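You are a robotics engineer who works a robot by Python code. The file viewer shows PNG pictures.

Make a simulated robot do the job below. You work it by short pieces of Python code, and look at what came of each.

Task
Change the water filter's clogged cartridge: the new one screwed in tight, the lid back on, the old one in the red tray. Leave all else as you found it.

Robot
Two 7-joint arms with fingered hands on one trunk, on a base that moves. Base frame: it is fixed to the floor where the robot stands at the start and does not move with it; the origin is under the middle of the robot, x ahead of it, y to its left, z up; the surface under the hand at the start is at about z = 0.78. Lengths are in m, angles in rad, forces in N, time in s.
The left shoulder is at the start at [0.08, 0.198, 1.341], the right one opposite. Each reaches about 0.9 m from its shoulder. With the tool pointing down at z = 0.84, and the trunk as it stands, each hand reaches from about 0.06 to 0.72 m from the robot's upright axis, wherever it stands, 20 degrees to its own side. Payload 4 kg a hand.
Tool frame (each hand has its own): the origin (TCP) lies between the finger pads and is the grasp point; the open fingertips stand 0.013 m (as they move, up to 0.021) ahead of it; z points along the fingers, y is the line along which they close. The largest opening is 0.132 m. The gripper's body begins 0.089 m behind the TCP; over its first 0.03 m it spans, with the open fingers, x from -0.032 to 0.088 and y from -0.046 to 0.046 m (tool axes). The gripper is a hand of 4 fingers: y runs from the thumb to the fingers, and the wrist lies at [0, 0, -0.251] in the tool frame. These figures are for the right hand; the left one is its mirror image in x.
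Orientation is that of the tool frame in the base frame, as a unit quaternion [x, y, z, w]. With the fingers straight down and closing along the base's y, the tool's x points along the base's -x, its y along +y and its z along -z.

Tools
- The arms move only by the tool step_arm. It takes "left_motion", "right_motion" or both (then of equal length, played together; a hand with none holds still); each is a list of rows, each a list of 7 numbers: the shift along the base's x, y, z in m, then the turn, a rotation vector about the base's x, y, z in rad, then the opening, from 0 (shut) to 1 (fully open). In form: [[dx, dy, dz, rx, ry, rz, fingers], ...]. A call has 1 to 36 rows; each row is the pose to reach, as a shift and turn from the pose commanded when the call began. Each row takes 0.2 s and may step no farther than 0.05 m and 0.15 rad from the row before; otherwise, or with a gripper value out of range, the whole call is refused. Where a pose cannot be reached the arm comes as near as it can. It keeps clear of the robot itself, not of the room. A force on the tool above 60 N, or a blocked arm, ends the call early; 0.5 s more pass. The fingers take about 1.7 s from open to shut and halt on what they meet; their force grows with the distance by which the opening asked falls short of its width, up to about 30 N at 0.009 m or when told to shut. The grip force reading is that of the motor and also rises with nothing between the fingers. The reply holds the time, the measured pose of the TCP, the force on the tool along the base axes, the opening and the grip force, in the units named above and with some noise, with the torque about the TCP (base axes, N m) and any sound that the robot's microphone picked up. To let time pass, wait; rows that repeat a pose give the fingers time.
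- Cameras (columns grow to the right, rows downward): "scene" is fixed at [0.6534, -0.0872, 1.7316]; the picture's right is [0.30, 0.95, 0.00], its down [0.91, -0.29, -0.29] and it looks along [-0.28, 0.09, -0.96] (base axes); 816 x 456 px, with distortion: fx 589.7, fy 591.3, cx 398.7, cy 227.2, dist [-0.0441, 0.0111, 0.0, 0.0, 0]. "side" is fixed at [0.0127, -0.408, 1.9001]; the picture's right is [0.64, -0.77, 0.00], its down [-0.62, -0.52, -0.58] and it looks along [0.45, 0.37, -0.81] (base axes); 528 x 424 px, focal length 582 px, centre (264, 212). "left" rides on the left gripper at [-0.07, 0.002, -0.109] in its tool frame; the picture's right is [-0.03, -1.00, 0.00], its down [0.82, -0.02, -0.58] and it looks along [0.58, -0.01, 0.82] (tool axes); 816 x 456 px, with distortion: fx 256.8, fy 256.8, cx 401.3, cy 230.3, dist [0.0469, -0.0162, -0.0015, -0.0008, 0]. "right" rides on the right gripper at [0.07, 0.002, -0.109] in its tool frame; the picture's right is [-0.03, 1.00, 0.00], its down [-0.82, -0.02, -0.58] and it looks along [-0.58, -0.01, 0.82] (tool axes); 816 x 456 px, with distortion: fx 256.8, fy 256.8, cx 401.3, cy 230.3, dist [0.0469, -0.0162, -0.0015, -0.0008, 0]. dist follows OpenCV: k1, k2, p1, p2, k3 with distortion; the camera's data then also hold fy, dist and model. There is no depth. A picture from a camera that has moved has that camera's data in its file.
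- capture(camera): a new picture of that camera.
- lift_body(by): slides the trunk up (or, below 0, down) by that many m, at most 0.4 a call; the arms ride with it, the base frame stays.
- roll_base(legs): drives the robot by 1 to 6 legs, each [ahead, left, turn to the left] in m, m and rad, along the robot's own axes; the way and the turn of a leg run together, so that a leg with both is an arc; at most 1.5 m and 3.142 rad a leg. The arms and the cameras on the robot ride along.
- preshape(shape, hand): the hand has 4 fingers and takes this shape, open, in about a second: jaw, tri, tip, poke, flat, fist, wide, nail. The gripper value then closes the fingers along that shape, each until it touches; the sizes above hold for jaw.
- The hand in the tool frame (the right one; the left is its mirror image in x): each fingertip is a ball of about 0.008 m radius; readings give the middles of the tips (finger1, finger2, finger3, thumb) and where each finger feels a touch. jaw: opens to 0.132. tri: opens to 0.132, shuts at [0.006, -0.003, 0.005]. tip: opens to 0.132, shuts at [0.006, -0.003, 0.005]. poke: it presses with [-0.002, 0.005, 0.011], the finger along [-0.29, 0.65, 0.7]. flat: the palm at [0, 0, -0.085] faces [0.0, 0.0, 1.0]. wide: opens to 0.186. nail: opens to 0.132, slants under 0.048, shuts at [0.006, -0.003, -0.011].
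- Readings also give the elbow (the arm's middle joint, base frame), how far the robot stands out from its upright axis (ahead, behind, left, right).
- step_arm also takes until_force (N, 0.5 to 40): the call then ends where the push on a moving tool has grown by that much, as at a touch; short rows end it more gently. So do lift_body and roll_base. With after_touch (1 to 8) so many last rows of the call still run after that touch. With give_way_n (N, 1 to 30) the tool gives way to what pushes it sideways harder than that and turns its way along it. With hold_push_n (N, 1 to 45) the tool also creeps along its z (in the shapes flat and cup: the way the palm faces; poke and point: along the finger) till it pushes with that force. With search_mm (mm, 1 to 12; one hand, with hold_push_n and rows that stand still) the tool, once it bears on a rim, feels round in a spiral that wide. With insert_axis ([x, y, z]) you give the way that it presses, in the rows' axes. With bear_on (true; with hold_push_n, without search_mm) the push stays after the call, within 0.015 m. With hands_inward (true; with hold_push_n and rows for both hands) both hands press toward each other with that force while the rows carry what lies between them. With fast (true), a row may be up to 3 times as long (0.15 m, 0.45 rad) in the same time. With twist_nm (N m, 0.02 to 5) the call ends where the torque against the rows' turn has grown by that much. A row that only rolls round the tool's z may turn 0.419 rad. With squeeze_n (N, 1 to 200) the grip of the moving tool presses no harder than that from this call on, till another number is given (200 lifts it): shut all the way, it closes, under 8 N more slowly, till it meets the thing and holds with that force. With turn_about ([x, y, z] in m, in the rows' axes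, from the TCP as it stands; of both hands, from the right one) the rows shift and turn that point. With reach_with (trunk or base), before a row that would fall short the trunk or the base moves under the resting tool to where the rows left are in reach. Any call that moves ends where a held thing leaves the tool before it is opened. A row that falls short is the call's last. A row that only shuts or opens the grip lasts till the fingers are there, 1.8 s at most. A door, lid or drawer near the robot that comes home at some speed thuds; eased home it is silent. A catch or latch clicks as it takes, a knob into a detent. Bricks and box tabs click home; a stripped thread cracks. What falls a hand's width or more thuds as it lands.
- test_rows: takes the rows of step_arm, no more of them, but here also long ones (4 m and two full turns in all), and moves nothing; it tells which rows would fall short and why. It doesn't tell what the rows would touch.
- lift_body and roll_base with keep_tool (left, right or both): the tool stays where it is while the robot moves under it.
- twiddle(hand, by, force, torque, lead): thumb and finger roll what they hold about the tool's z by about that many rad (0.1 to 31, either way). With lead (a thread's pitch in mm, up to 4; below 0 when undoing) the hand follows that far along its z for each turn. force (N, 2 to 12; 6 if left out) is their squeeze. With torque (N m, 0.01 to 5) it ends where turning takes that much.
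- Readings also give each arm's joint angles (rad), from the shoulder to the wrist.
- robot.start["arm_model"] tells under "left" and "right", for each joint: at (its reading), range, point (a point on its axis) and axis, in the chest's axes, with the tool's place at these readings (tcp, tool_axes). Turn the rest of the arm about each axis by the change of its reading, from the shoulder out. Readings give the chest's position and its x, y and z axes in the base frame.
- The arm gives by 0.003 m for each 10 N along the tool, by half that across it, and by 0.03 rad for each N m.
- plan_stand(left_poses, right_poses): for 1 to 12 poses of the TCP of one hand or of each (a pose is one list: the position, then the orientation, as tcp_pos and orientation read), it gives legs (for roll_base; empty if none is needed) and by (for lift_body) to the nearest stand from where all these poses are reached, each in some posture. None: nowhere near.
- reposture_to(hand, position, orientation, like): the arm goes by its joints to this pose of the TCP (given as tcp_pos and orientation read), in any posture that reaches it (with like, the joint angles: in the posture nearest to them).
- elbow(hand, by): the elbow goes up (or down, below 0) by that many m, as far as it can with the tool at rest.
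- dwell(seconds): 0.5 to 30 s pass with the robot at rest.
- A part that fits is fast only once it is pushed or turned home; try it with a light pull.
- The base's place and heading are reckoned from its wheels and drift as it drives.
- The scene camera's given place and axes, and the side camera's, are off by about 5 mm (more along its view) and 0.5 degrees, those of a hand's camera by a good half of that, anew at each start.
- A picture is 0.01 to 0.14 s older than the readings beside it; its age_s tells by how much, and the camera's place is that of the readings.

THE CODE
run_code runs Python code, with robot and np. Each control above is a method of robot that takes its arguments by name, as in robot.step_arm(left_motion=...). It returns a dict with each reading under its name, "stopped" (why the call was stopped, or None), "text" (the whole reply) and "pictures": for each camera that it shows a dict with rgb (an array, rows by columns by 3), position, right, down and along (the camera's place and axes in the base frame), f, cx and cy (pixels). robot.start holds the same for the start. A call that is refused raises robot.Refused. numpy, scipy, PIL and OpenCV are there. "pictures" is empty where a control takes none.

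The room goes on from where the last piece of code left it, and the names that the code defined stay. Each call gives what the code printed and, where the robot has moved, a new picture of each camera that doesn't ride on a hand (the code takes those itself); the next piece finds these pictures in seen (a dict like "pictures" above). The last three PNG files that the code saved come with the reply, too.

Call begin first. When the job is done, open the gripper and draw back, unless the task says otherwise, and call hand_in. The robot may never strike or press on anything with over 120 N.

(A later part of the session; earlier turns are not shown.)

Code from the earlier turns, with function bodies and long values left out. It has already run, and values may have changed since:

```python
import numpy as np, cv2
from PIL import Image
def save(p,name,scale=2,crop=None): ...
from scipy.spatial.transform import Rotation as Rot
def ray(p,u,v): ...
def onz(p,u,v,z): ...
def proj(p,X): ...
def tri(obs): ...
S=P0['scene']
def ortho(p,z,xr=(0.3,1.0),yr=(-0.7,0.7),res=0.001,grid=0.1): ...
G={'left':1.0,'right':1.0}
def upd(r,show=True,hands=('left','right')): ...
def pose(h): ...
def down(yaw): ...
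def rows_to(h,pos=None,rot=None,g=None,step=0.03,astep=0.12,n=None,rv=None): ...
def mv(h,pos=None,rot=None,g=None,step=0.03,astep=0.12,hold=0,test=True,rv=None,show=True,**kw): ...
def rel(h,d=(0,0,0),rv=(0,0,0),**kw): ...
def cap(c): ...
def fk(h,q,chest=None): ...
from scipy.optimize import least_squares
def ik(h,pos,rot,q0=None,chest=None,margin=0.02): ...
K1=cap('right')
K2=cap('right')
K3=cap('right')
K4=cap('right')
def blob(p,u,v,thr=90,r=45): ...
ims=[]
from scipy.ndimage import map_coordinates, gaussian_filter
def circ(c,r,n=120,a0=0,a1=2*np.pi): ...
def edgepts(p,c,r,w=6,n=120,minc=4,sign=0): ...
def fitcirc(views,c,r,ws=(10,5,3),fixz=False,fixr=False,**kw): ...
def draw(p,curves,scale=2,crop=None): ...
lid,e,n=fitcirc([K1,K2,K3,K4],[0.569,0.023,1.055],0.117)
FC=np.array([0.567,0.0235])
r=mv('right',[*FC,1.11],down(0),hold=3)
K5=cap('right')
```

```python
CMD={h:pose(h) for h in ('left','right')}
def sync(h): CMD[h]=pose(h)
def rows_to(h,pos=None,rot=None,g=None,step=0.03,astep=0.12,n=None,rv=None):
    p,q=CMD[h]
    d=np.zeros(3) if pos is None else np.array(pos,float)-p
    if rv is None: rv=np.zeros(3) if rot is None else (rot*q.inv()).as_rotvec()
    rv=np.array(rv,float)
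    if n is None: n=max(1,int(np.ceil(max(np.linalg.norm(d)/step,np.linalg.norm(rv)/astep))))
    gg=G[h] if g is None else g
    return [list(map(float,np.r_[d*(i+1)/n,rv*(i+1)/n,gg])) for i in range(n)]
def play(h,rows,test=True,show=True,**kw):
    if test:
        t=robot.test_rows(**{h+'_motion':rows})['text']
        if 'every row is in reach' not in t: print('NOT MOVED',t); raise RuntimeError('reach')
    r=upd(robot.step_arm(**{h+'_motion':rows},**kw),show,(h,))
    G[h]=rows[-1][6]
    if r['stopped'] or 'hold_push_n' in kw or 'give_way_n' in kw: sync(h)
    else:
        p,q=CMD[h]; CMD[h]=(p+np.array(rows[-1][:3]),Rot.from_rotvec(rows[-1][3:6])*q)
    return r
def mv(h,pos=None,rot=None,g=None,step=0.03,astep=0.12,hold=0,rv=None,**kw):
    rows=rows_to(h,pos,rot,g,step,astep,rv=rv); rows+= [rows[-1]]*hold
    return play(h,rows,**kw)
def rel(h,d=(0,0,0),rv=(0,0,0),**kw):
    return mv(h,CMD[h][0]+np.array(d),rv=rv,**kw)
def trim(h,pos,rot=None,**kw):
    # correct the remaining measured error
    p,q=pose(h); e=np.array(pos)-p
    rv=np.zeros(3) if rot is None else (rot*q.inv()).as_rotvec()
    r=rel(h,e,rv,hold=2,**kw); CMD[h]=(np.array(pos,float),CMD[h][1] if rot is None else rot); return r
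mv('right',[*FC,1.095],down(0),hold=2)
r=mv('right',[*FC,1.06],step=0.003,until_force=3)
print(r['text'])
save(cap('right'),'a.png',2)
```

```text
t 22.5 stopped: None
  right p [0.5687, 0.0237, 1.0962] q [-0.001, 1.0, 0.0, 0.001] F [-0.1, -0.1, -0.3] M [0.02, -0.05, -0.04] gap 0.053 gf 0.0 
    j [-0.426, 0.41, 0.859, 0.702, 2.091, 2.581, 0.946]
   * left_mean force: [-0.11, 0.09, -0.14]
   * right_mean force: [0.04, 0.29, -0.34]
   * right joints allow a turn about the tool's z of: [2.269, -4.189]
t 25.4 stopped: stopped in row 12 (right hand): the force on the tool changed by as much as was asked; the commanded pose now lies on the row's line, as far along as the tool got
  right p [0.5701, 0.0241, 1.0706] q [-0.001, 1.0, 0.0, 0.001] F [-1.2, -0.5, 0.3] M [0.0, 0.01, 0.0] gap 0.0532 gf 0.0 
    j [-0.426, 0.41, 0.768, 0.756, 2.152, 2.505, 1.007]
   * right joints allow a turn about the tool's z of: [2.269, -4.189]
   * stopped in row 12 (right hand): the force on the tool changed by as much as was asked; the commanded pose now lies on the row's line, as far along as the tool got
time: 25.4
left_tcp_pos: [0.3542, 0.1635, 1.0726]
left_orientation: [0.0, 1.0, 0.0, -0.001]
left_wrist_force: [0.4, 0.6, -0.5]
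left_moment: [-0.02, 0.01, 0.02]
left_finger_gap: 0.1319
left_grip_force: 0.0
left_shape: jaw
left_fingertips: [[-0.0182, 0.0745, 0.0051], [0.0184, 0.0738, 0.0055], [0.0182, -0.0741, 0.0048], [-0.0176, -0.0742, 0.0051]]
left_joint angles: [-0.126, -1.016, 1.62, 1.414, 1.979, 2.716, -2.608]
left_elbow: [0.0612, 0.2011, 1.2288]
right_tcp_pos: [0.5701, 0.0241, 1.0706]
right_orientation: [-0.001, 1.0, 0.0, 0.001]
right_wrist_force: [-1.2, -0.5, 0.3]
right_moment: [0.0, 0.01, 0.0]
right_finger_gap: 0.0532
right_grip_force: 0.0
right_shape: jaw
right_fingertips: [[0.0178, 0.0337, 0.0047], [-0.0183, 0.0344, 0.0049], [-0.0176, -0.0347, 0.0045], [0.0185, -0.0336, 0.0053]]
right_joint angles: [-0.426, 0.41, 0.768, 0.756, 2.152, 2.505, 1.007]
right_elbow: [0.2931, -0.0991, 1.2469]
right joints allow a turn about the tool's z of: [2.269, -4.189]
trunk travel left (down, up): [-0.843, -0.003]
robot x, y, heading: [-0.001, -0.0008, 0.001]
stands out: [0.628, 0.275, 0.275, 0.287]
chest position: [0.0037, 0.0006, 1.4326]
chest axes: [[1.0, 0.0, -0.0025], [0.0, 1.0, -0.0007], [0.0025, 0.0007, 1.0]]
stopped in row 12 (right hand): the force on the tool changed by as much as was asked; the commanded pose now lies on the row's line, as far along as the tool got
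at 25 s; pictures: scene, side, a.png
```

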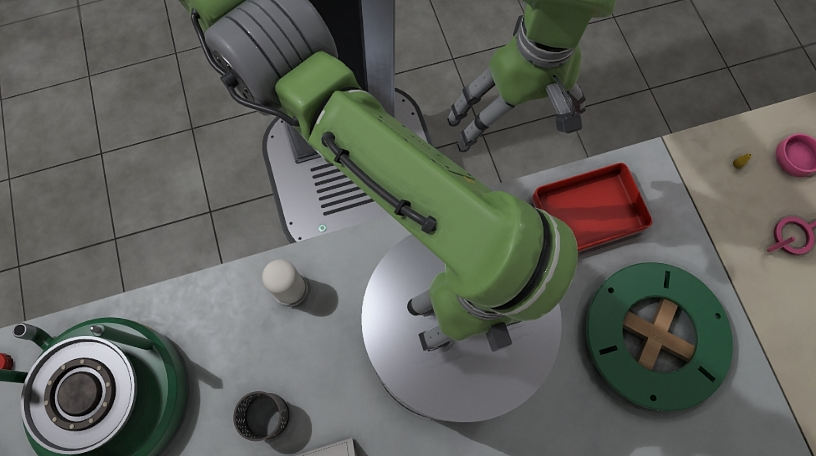

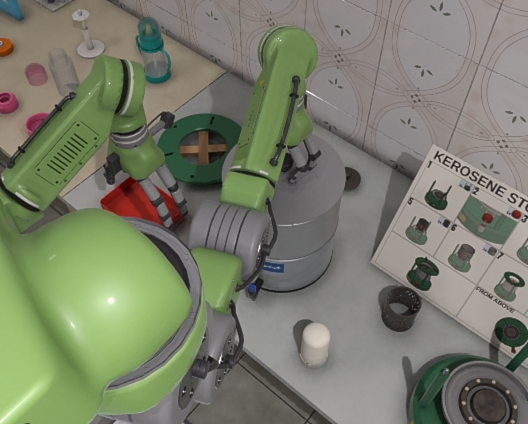

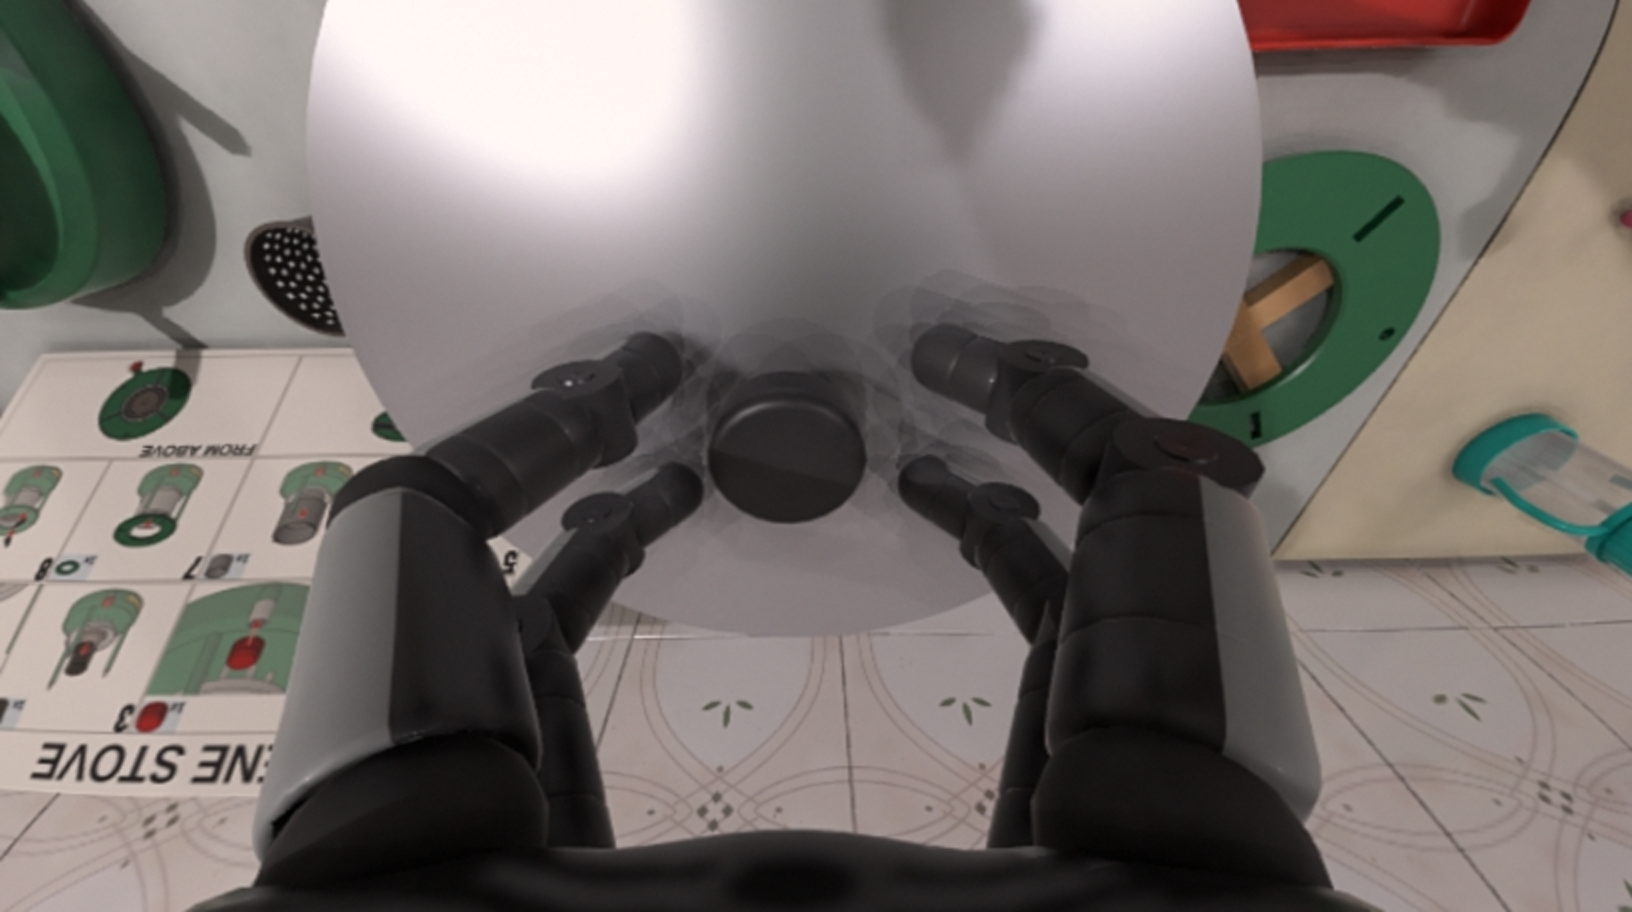

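```python
mv('right',[*FC,1.0735],down(0),hold=2)
r=mv('right',g=0,hold=4,squeeze_n=25)
print(r['text'])
save(cap('right'),'a.png',2)
```

```text
t 26.0 stopped: None
  right p [0.5656, 0.0218, 1.0726] q [-0.001, 1.0, 0.0, 0.001] F [-0.1, 1.1, 0.0] M [0.0, -0.03, 0.02] gap 0.0532 gf 0.0 
    j [-0.428, 0.396, 0.791, 0.756, 2.138, 2.524, 0.993]
   * left_mean force: [0.03, -0.02, 0.0]
   * right_mean force: [0.32, -0.18, 0.05]
   * right joints allow a turn about the tool's z of: [2.269, -4.189]
t 28.9 stopped: None
  right p [0.5652, 0.0216, 1.0724] q [-0.001, 1.0, -0.001, 0.0] F [0.3, -0.8, -0.4] M [-0.14, 0.05, 0.02] gap 0.0107 gf 17.4 
    j [-0.429, 0.396, 0.792, 0.754, 2.135, 2.524, 0.993]
   * left_mean force: [-0.02, -0.13, 0.01]
   * right_mean force: [-0.09, -0.03, -0.17]
   * right_touch: [-, [-0.0181, 0.0078, -0.0012], [-0.0176, -0.0112, 0.0002], -]
   * right joints allow a turn about the tool's z of: [2.269, -4.189]
time: 28.9
left_tcp_pos: [0.3528, 0.1643, 1.0743]
left_orientation: [0.0, 1.0, 0.0, -0.001]
left_wrist_force: [0.0, -0.9, -0.9]
left_mean force: [-0.02, -0.13, 0.01]
left_moment: [0.0, -0.01, 0.0]
left_finger_gap: 0.1319
left_grip_force: 0.1
left_shape: jaw
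left_fingertips: [[-0.0182, 0.0745, 0.0051], [0.0184, 0.0738, 0.0055], [0.0182, -0.0741, 0.0048], [-0.0176, -0.0742, 0.0051]]
left_joint angles: [-0.126, -1.018, 1.62, 1.415, 1.979, 2.716, -2.608]
left_elbow: [0.0627, 0.1997, 1.2288]
right_tcp_pos: [0.5652, 0.0216, 1.0724]
right_orientation: [-0.001, 1.0, -0.001, 0.0]
right_wrist_force: [0.3, -0.8, -0.4]
right_mean force: [-0.09, -0.03, -0.17]
right_moment: [-0.14, 0.05, 0.02]
right_finger_gap: 0.0107
right_grip_force: 17.4
right_shape: jaw
right_fingertips: [[0.0175, 0.0018, 0.0016], [-0.0174, 0.0059, 0.0015], [-0.0179, -0.0102, 0.0016], [0.0189, -0.0093, 0.0029]]
right_touch: [-, [-0.0181, 0.0078, -0.0012], [-0.0176, -0.0112, 0.0002], -]
right_joint angles: [-0.429, 0.396, 0.792, 0.754, 2.135, 2.524, 0.993]
right_elbow: [0.2926, -0.0982, 1.2489]
right joints allow a turn about the tool's z of: [2.269, -4.189]
trunk travel left (down, up): [-0.843, -0.003]
robot x, y, heading: [-0.001, -0.0008, 0.001]
stands out: [0.625, 0.275, 0.275, 0.287]
chest position: [0.0025, 0.0011, 1.4321]
chest axes: [[1.0, 0.0, -0.0019], [0.0, 1.0, -0.0006], [0.0019, 0.0006, 1.0]]
at 29 s; pictures: scene, side, a.png
```

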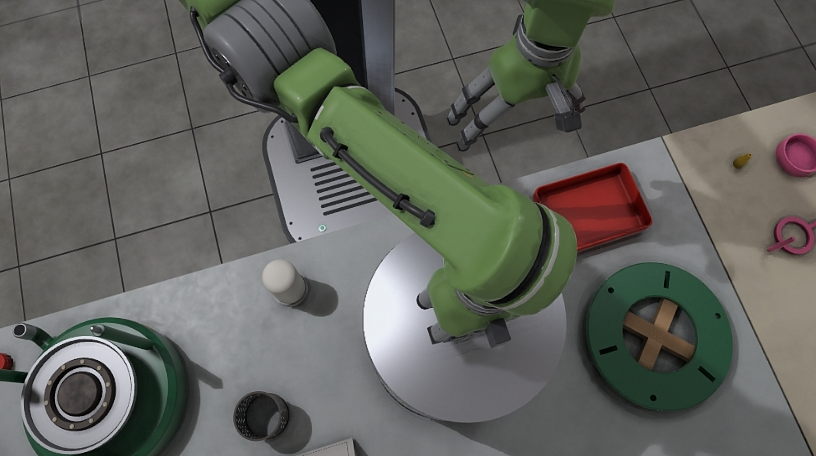

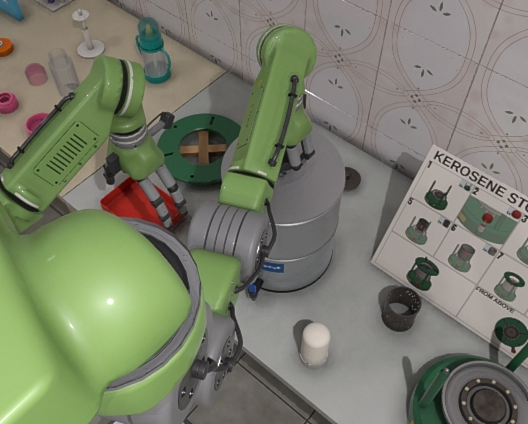

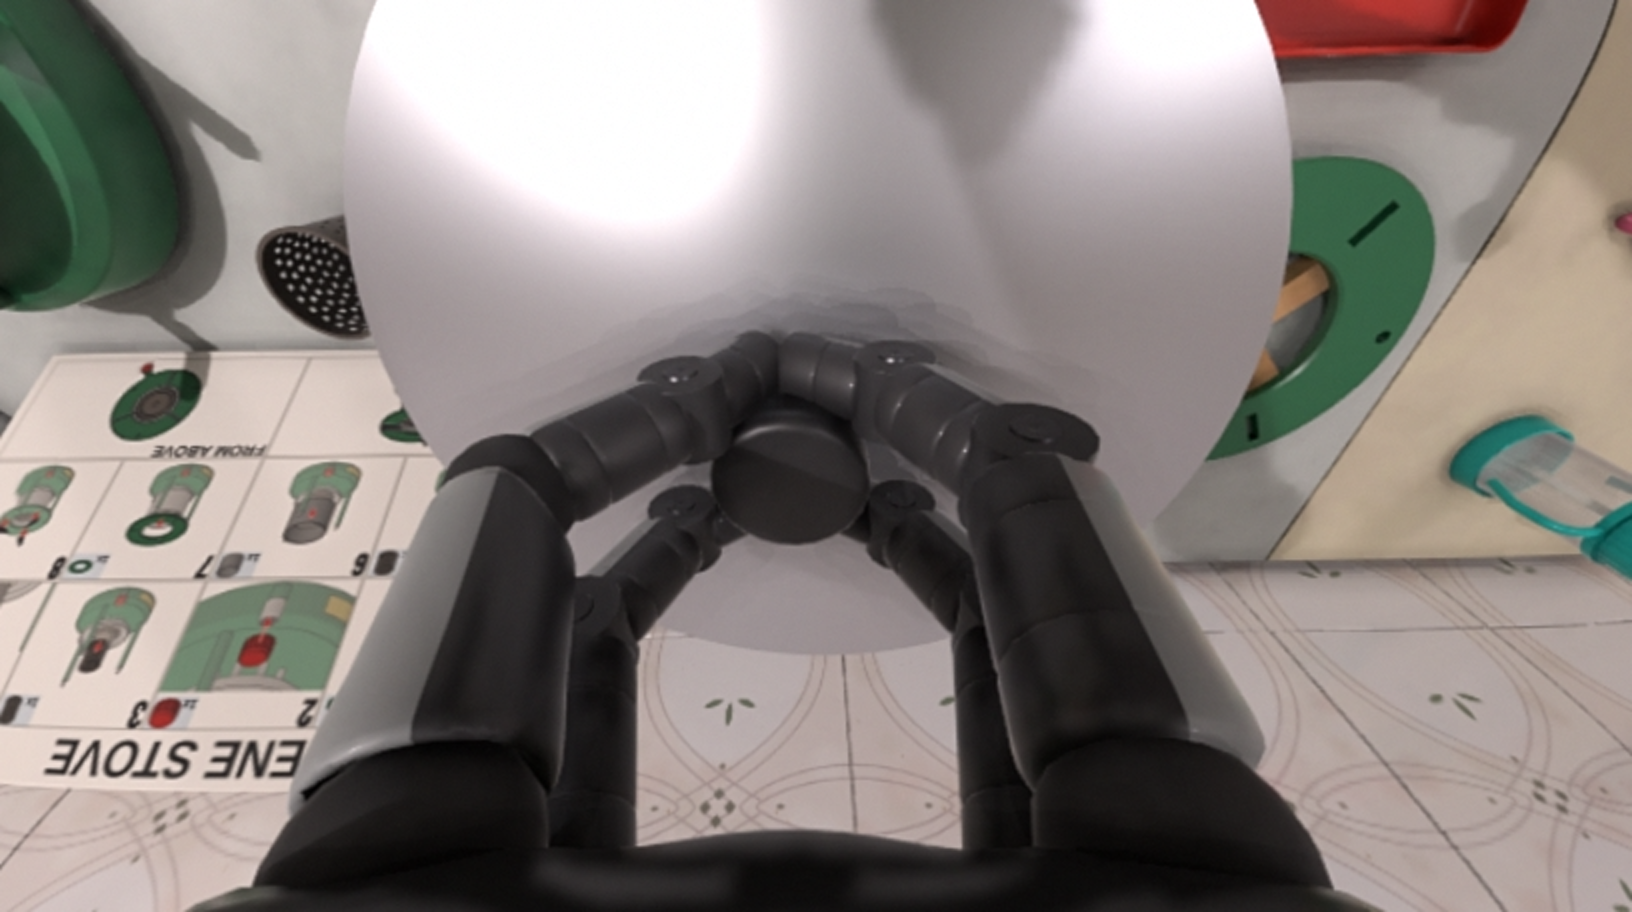

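```python
r=rel('right',[0,0,0.02],step=0.003,hold=3,until_force=12)
print(r['right_fingertips'],r.get('right_touch'))
save(cap('right'),'a.png',2)
save(cap('left'),'b.png',1)
```

```text
t 31.1 stopped: None
  right p [0.5673, 0.0219, 1.0949] q [-0.001, 1.0, 0.0, 0.001] F [0.1, -0.9, -2.7] M [-0.02, -0.02, 0.01] gap 0.0085 gf 24.9 
    j [-0.428, 0.401, 0.857, 0.716, 2.084, 2.59, 0.941]
   * left_mean force: [-0.1, -0.01, 0.02]
   * right_mean force: [0.28, 0.04, -2.1]
   * right_touch: [-, [-0.0174, 0.0038, -0.001], [-0.0184, -0.0084, 0.0013], -]
   * right joints allow a turn about the tool's z of: [2.269, -4.189]
[[0.0179, 0.0016, 0.0016], [-0.0183, 0.003, 0.0005], [-0.0183, -0.0076, 0.0015], [0.0194, -0.0085, 0.0029]] [None, [-0.0174, 0.0038, -0.001], [-0.0184, -0.0084, 0.0013], None]
at 31 s; pictures: scene, side, a.png, b.png
```

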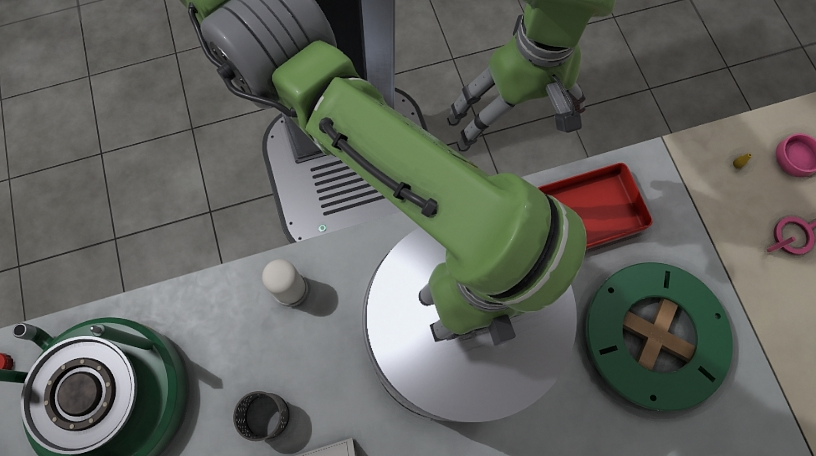

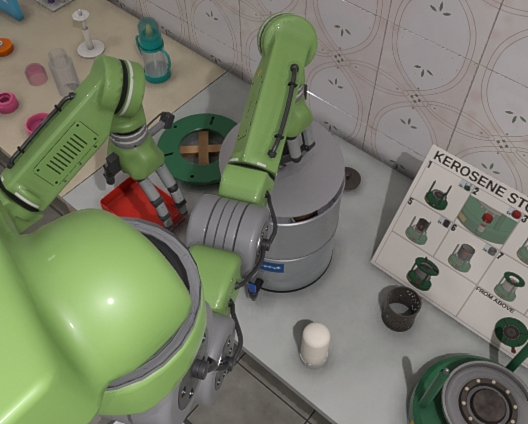

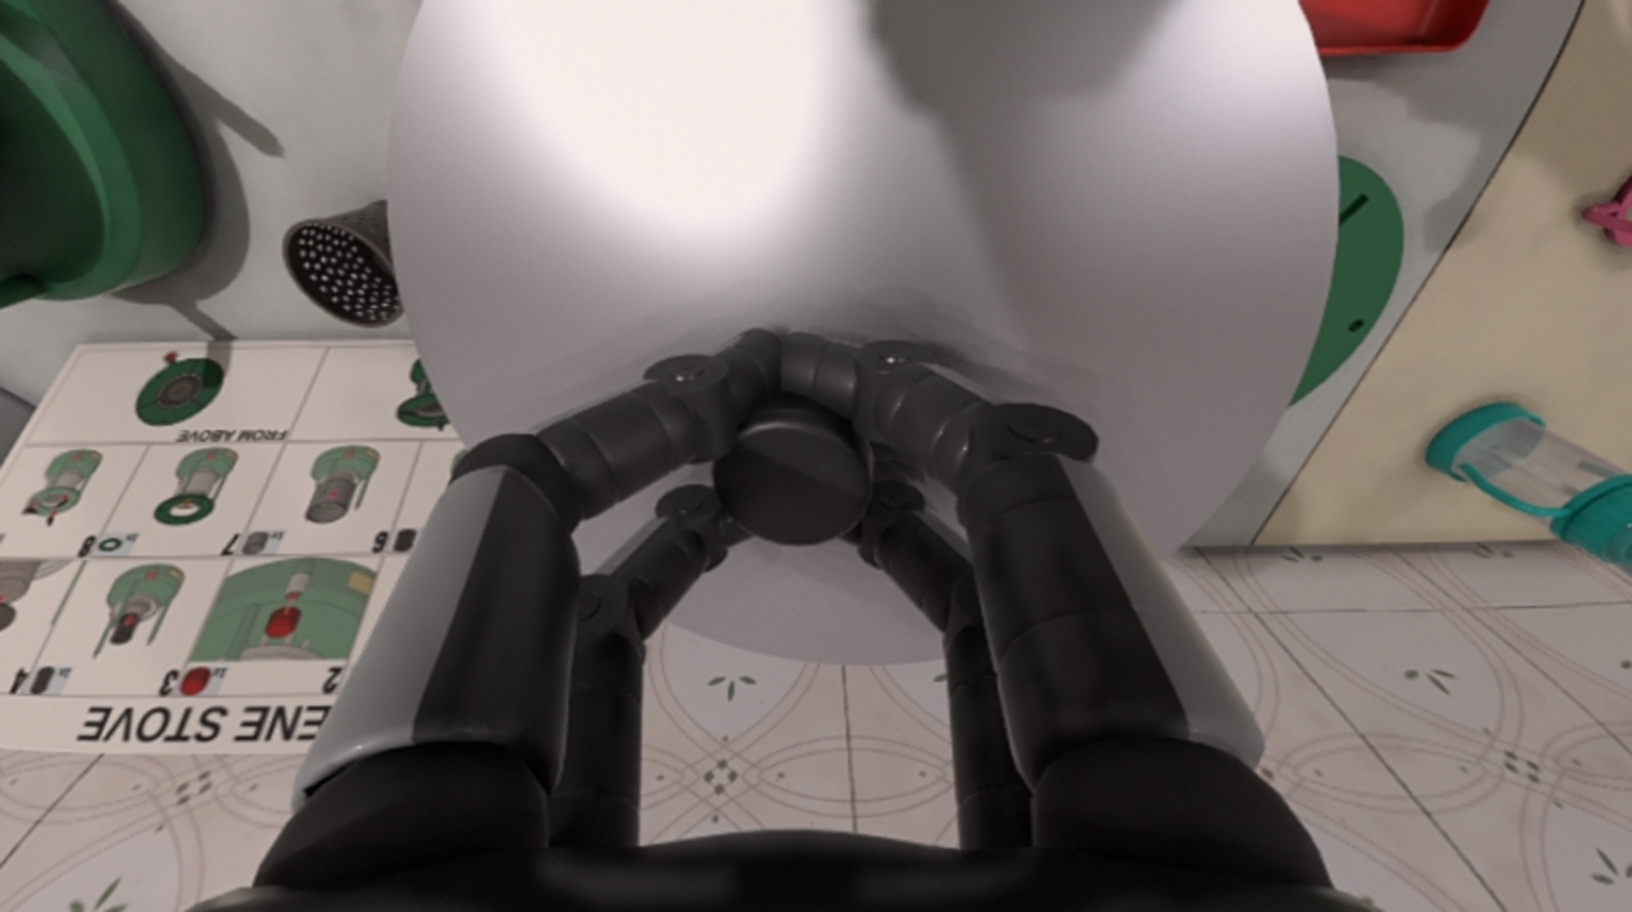

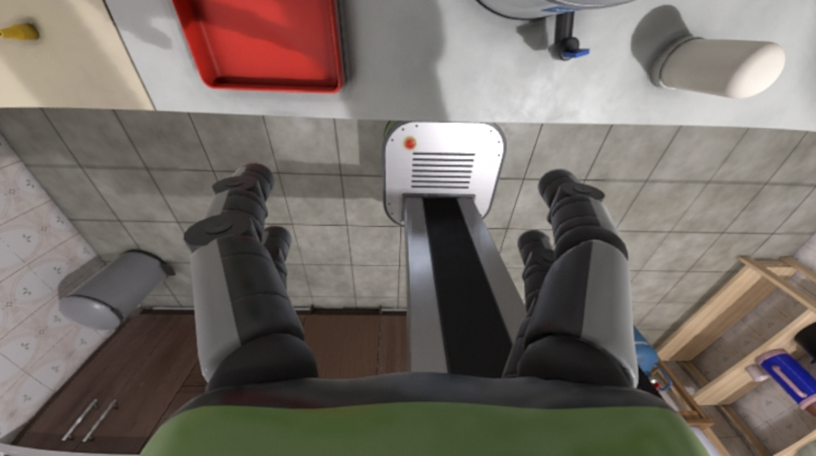

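```python
r=rel('right',[0,0,0.065],step=0.008,hold=3)
print(r['right_fingertips'],r.get('right_touch'))
K6=cap('right')
def circ3(c,rv,r,n=120):
    a=np.linspace(0,2*np.pi,n,endpoint=False)
    return Rot.from_rotvec([rv[0],rv[1],0]).apply(np.stack([r*np.cos(a),r*np.sin(a),0*a],1))+np.array(c)
def fit3(p,pts,c,rv=(0,0),r=0.1197):
    RS=[ray(p,*e) for e in pts]; O=np.array([o for o,d in RS]); Dd=np.array([d for o,d in RS])
    def f(x):
        n=Rot.from_rotvec([x[3],x[4],0]).apply([0,0,1.])
        X=O+Dd*(((x[:3]-O)@n)/(Dd@n))[:,None]
        return np.linalg.norm(X-x[:3],axis=1)-r
    s=least_squares(f,np.r_[c,rv],loss='soft_l1',f_scale=0.001); return s.x,np.abs(s.fun).mean()
save(K6,'a.png',2)
```

```text
t 33.6 stopped: None
  right p [0.5666, 0.0227, 1.16] q [-0.001, 1.0, 0.0, 0.001] F [-0.9, -0.2, -2.1] M [0.0, 0.01, 0.0] gap 0.0085 gf 25.0 
    j [-0.428, 0.431, 1.171, 0.384, 2.059, 2.621, 0.915]
   * left_mean force: [-0.25, -0.12, 0.2]
   * right_mean force: [-0.32, 0.14, -2.48]
   * right_touch: [-, [-0.0176, 0.0032, -0.0018], [-0.0194, -0.0081, 0.0013], -]
   * right joints allow a turn about the tool's z of: [2.269, -4.014]
[[0.0179, 0.0016, 0.0016], [-0.0183, 0.003, 0.0005], [-0.0183, -0.0076, 0.0015], [0.0194, -0.0085, 0.0029]] [None, [-0.0176, 0.0032, -0.0018], [-0.0194, -0.0081, 0.0013], None]
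at 34 s; pictures: scene, side, a.png
```

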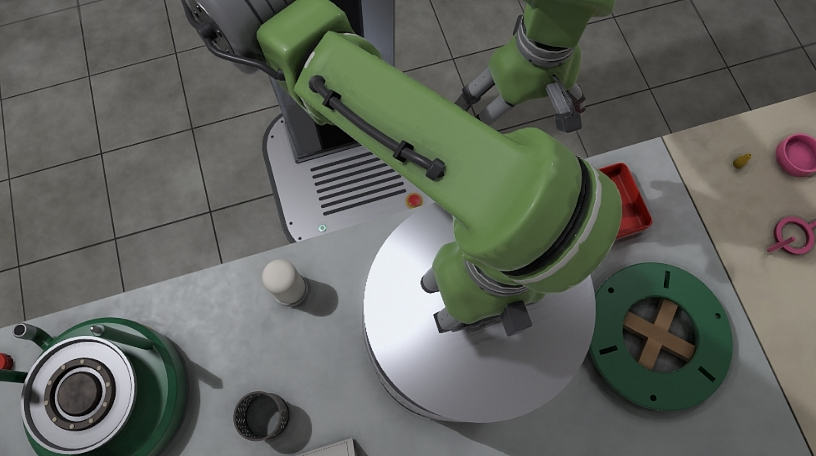

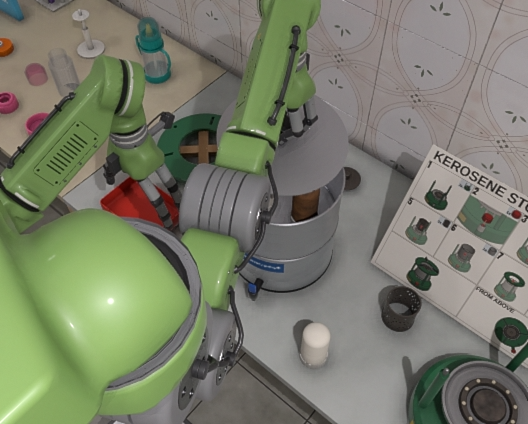

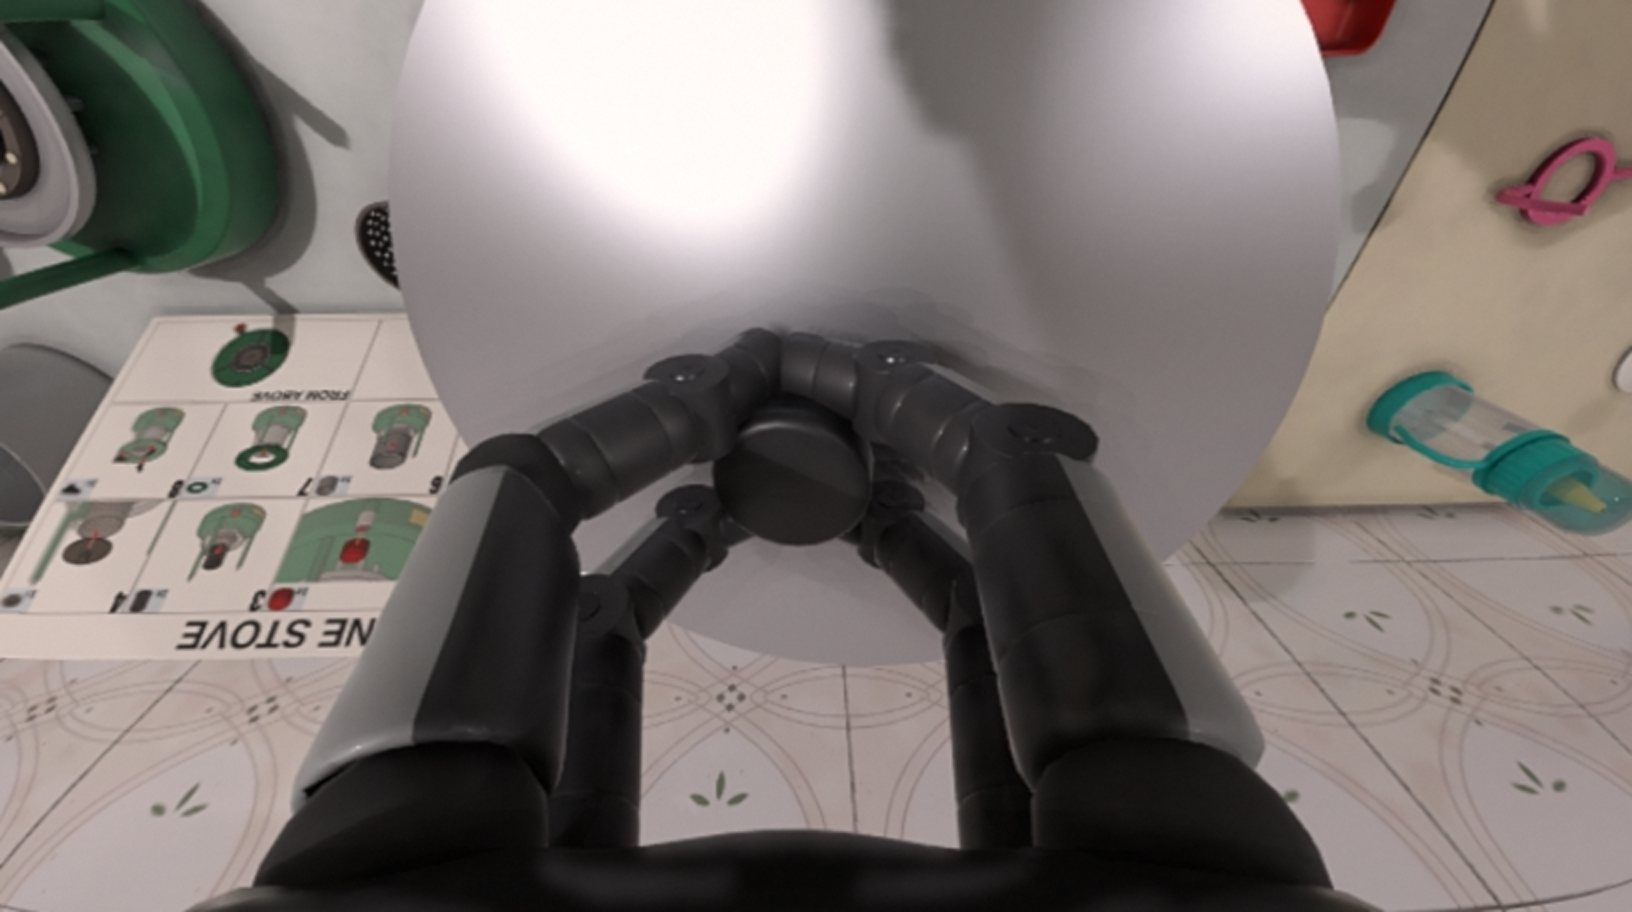

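```python
pts=np.array([(421,5),(396,100),(388,200),(402,300),(440,402),(700,637),(780,659),(860,666),(930,662),(1200,530),(1270,435),(1318,330),(1339,220),(1333,110),(1303,10)])/2-0.25
x,e=fit3(K6,pts,[0.567,0.025,1.135]); print(x,e)
print('tcp',pose('right')[0])
# stove leg top
Rz=cap('right')
print(tri([(S,96,329),(K4,761,232)]))
Image.fromarray(draw(K6,[circ3(x[:3],x[3:],0.1197)])).save('a.png')
```

```text
[ 0.5679  0.0266  1.1371  0.1319 -0.0496] 0.00017627889523009015
tcp [0.5666 0.0227 1.16  ]
(array([ 0.4506, -0.4117,  1.013 ]), [0.006, 0.006])
at 34 s; pictures: a.png
```

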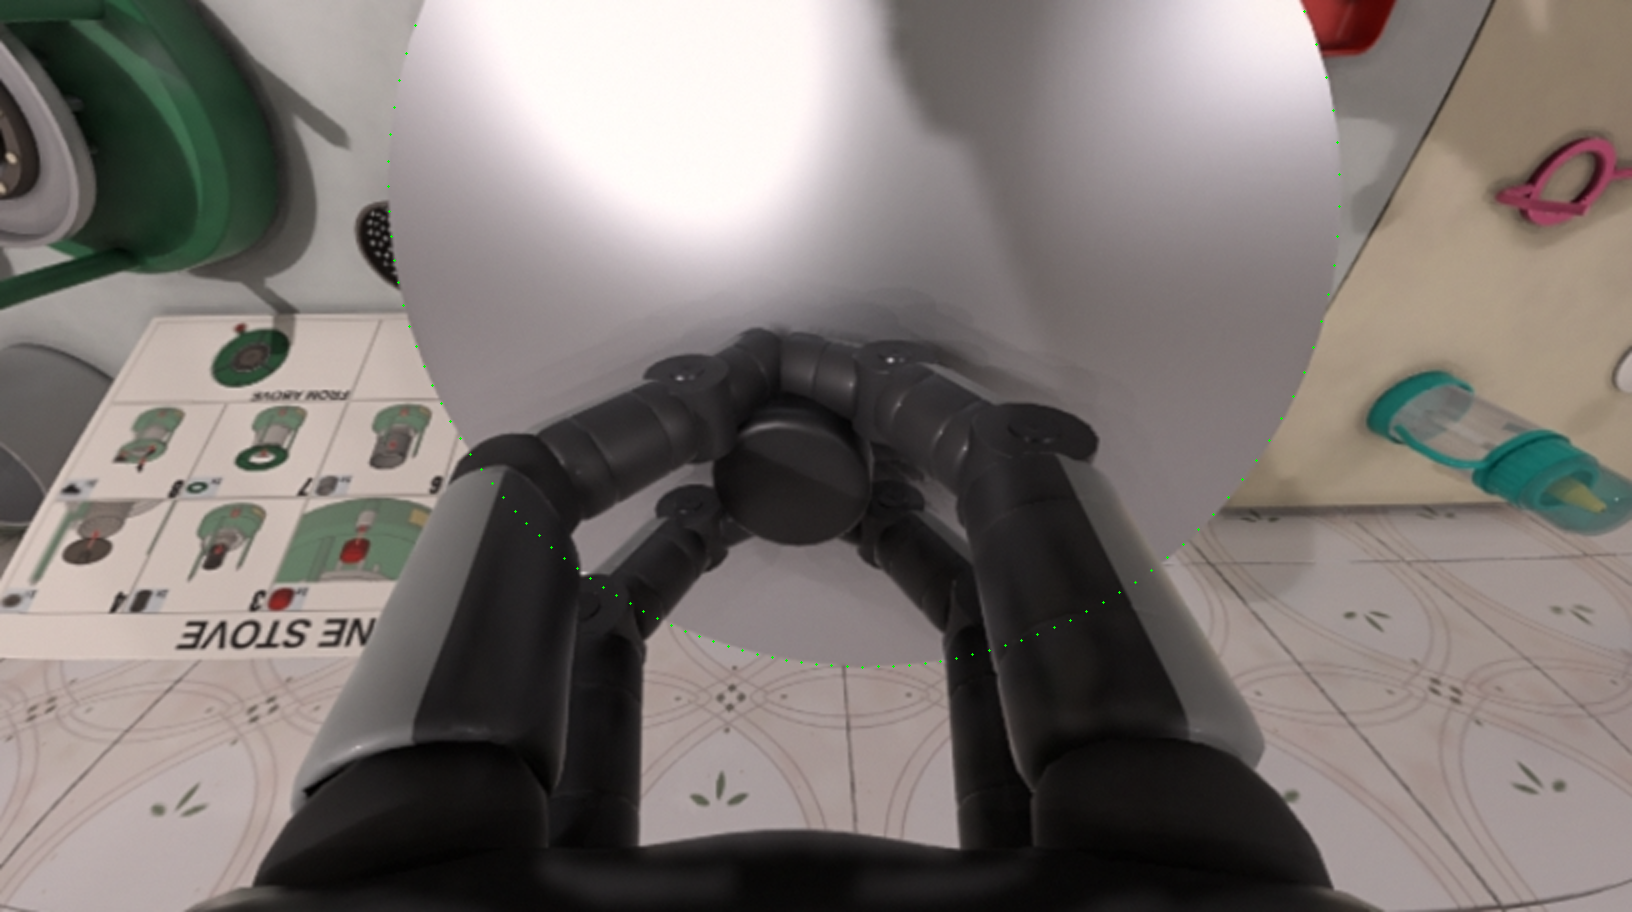

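```python
mv('right',[0.60,-0.15,1.17],step=0.02)
r=mv('right',[0.53,-0.45,1.17],step=0.02,hold=2)
print(r['right_fingertips'],r.get('right_touch'))
S1=cap('scene');D1=cap('side')
save(S1,'a.png',4,(340,200,600,440)); save(D1,'b.png',5,(200,100,380,320)); save(cap('right'),'c.png',1)
```

```text
t 36.4 stopped: None
  right p [0.598, -0.1497, 1.1711] q [-0.001, 1.0, 0.0, 0.001] F [0.3, -0.4, -2.2] M [-0.02, -0.02, 0.01] gap 0.0088 gf 24.9 
    j [-0.093, 0.374, 1.328, 0.278, 2.072, 2.608, 0.592]
   * right_touch: [-, [-0.0182, 0.0026, -0.0025], [-0.0191, -0.0068, 0.0003], -]
   * right joints allow a turn about the tool's z of: [2.618, -3.665]
t 40.3 stopped: None
  right p [0.5295, -0.4492, 1.1692] q [-0.001, 1.0, 0.001, 0.001] F [-0.4, -0.5, -2.9] M [-0.01, 0.02, 0.03] gap 0.0087 gf 25.3 
    j [0.513, 0.356, 1.389, 0.225, 2.089, 2.588, 0.002]
   * left_mean force: [0.18, 0.08, 0.28]
   * right_mean force: [-0.34, -0.12, -2.35]
   * right_touch: [-, -, [-0.0186, -0.007, 0.001], -]
   * right joints allow a turn about the tool's z of: [3.142, -3.142]
[[0.0179, 0.0016, 0.0016], [-0.0183, 0.003, 0.0005], [-0.0183, -0.0076, 0.0015], [0.0194, -0.0085, 0.0029]] [None, None, [-0.0186, -0.007, 0.001], None]
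at 40 s; pictures: scene, side, a.png, b.png, c.png
```

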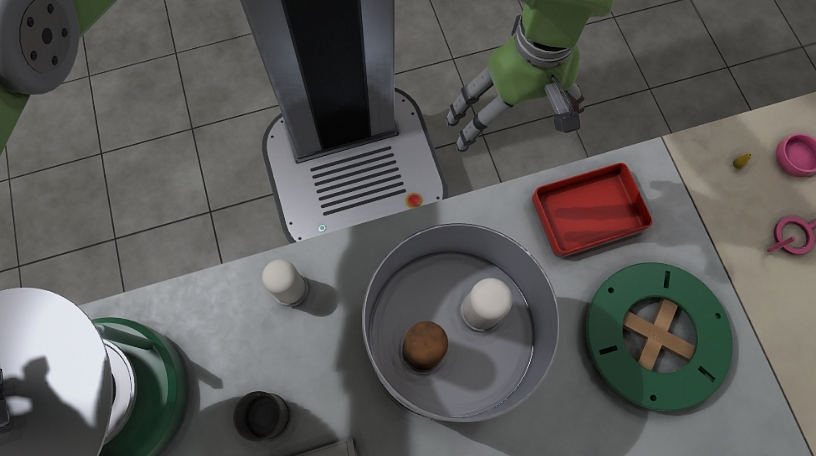

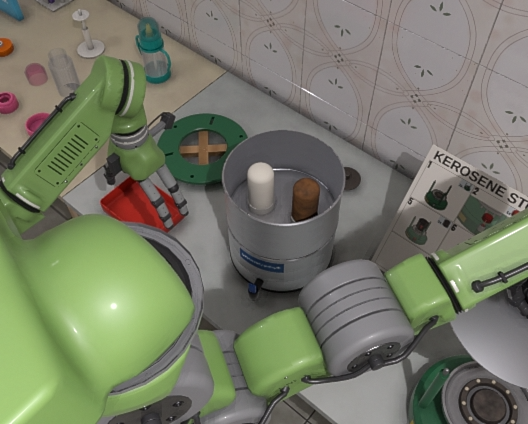

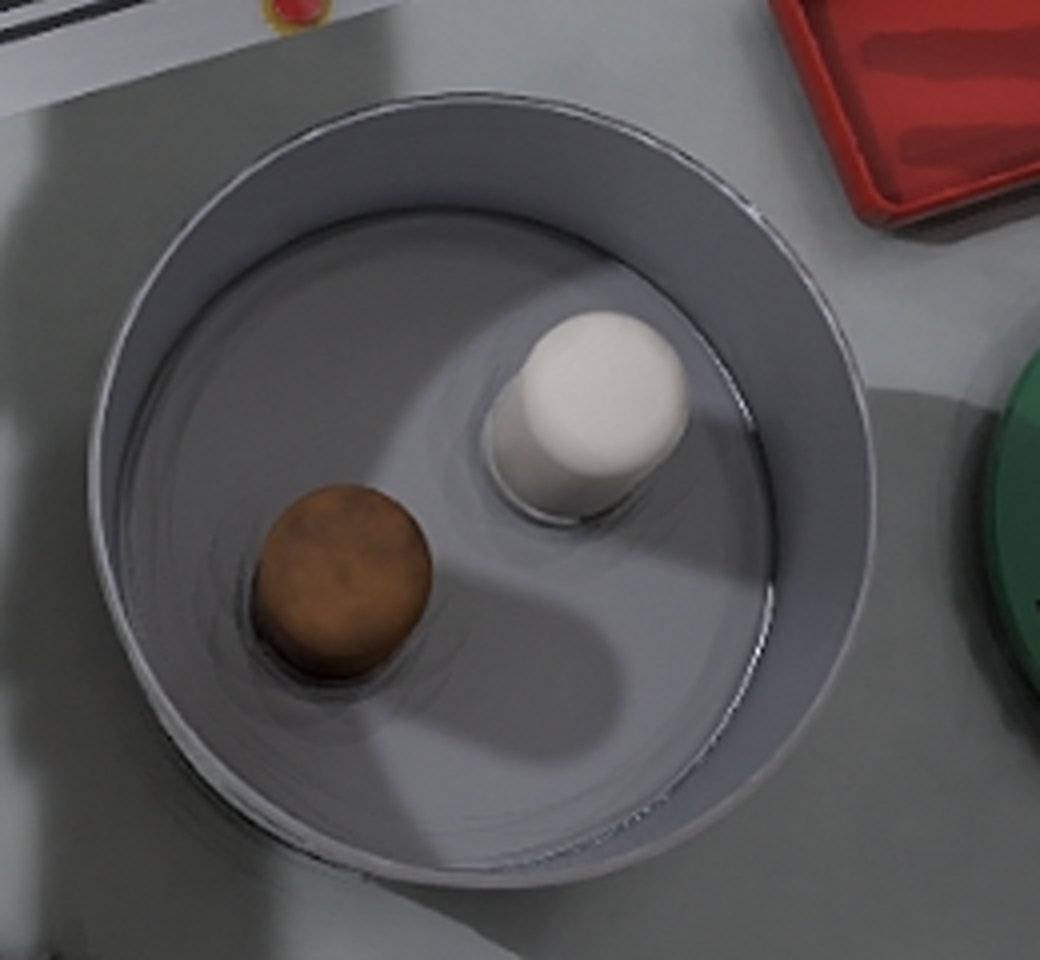

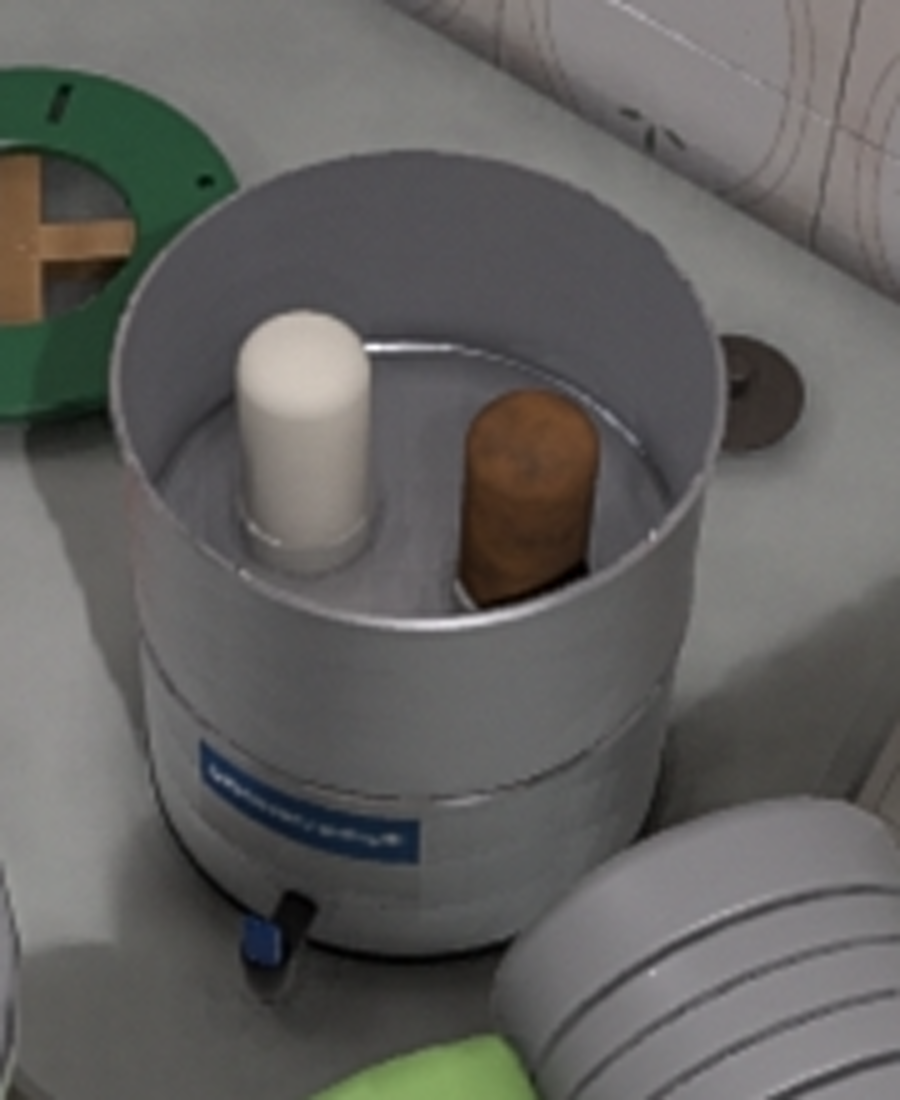

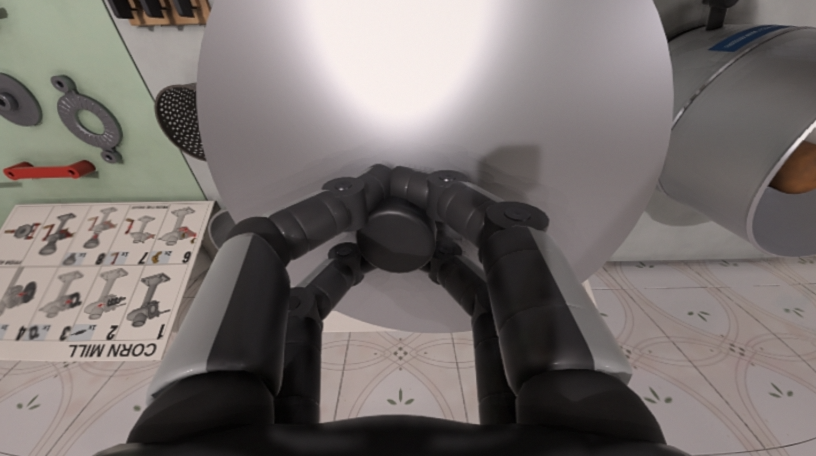

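```python
print('brown',tri([(S1,426.2,342),(D1,306.3,187.5)]),'white',tri([(S1,491,297),(D1,260.5,171)]))
sync('left')
mv('left',[0.45,0.24,1.10],down(0))
mv('left',[0.58,0.20,1.15],down(0))
mv('left',[0.585,0.0,1.13],down(0),g=0.45,hold=2)
A1=cap('left')
save(A1,'a.png',2)
```

```text
brown (array([ 0.5906, -0.0312,  1.0233]), [0.0026, 0.0026]) white (array([0.5634, 0.0603, 1.0262]), [0.0027, 0.0027])
t 42.4 stopped: None
  left p [0.4491, 0.2401, 1.0996] q [0.0, 1.0, 0.0, -0.002] F [0.5, -0.1, -0.8] M [-0.04, 0.01, -0.05] gap 0.1319 gf 0.0 
    j [0.12, -0.545, 1.674, 0.916, 1.902, 2.8, -2.93]
   * right_touch: [-, -, [-0.0191, -0.0077, 0.0007], -]
   * left joints allow a turn about the tool's z of: [0.0, -5.934]
t 44.0 stopped: None
  left p [0.5779, 0.201, 1.1502] q [0.0, 1.0, 0.001, -0.002] F [0.1, 0.2, 0.4] M [-0.05, -0.01, 0.0] gap 0.1319 gf 0.1 
    j [0.007, 0.208, 1.426, 0.346, 2.065, 2.616, -2.655]
   * right_touch: [-, -, [-0.0176, -0.0072, 0.001], -]
   * left joints allow a turn about the tool's z of: [0.524, -5.76]
t 46.9 stopped: None
  left p [0.5825, 0.0042, 1.131] q [0.0, 1.0, 0.0, -0.001] F [0.8, 0.5, -0.6] M [0.04, 0.03, 0.0] gap 0.059 gf 0.0 
    j [-0.37, 0.415, 1.112, 0.412, 2.143, 2.519, -2.201]
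   * left_mean force: [0.23, -0.11, -0.1]
   * right_mean force: [0.2, -0.01, -2.4]
   * right_touch: [-, -, [-0.0182, -0.0072, 0.0017], -]
   * left joints allow a turn about the tool's z of: [0.873, -5.411]
at 47 s; pictures: scene, side, a.png
```

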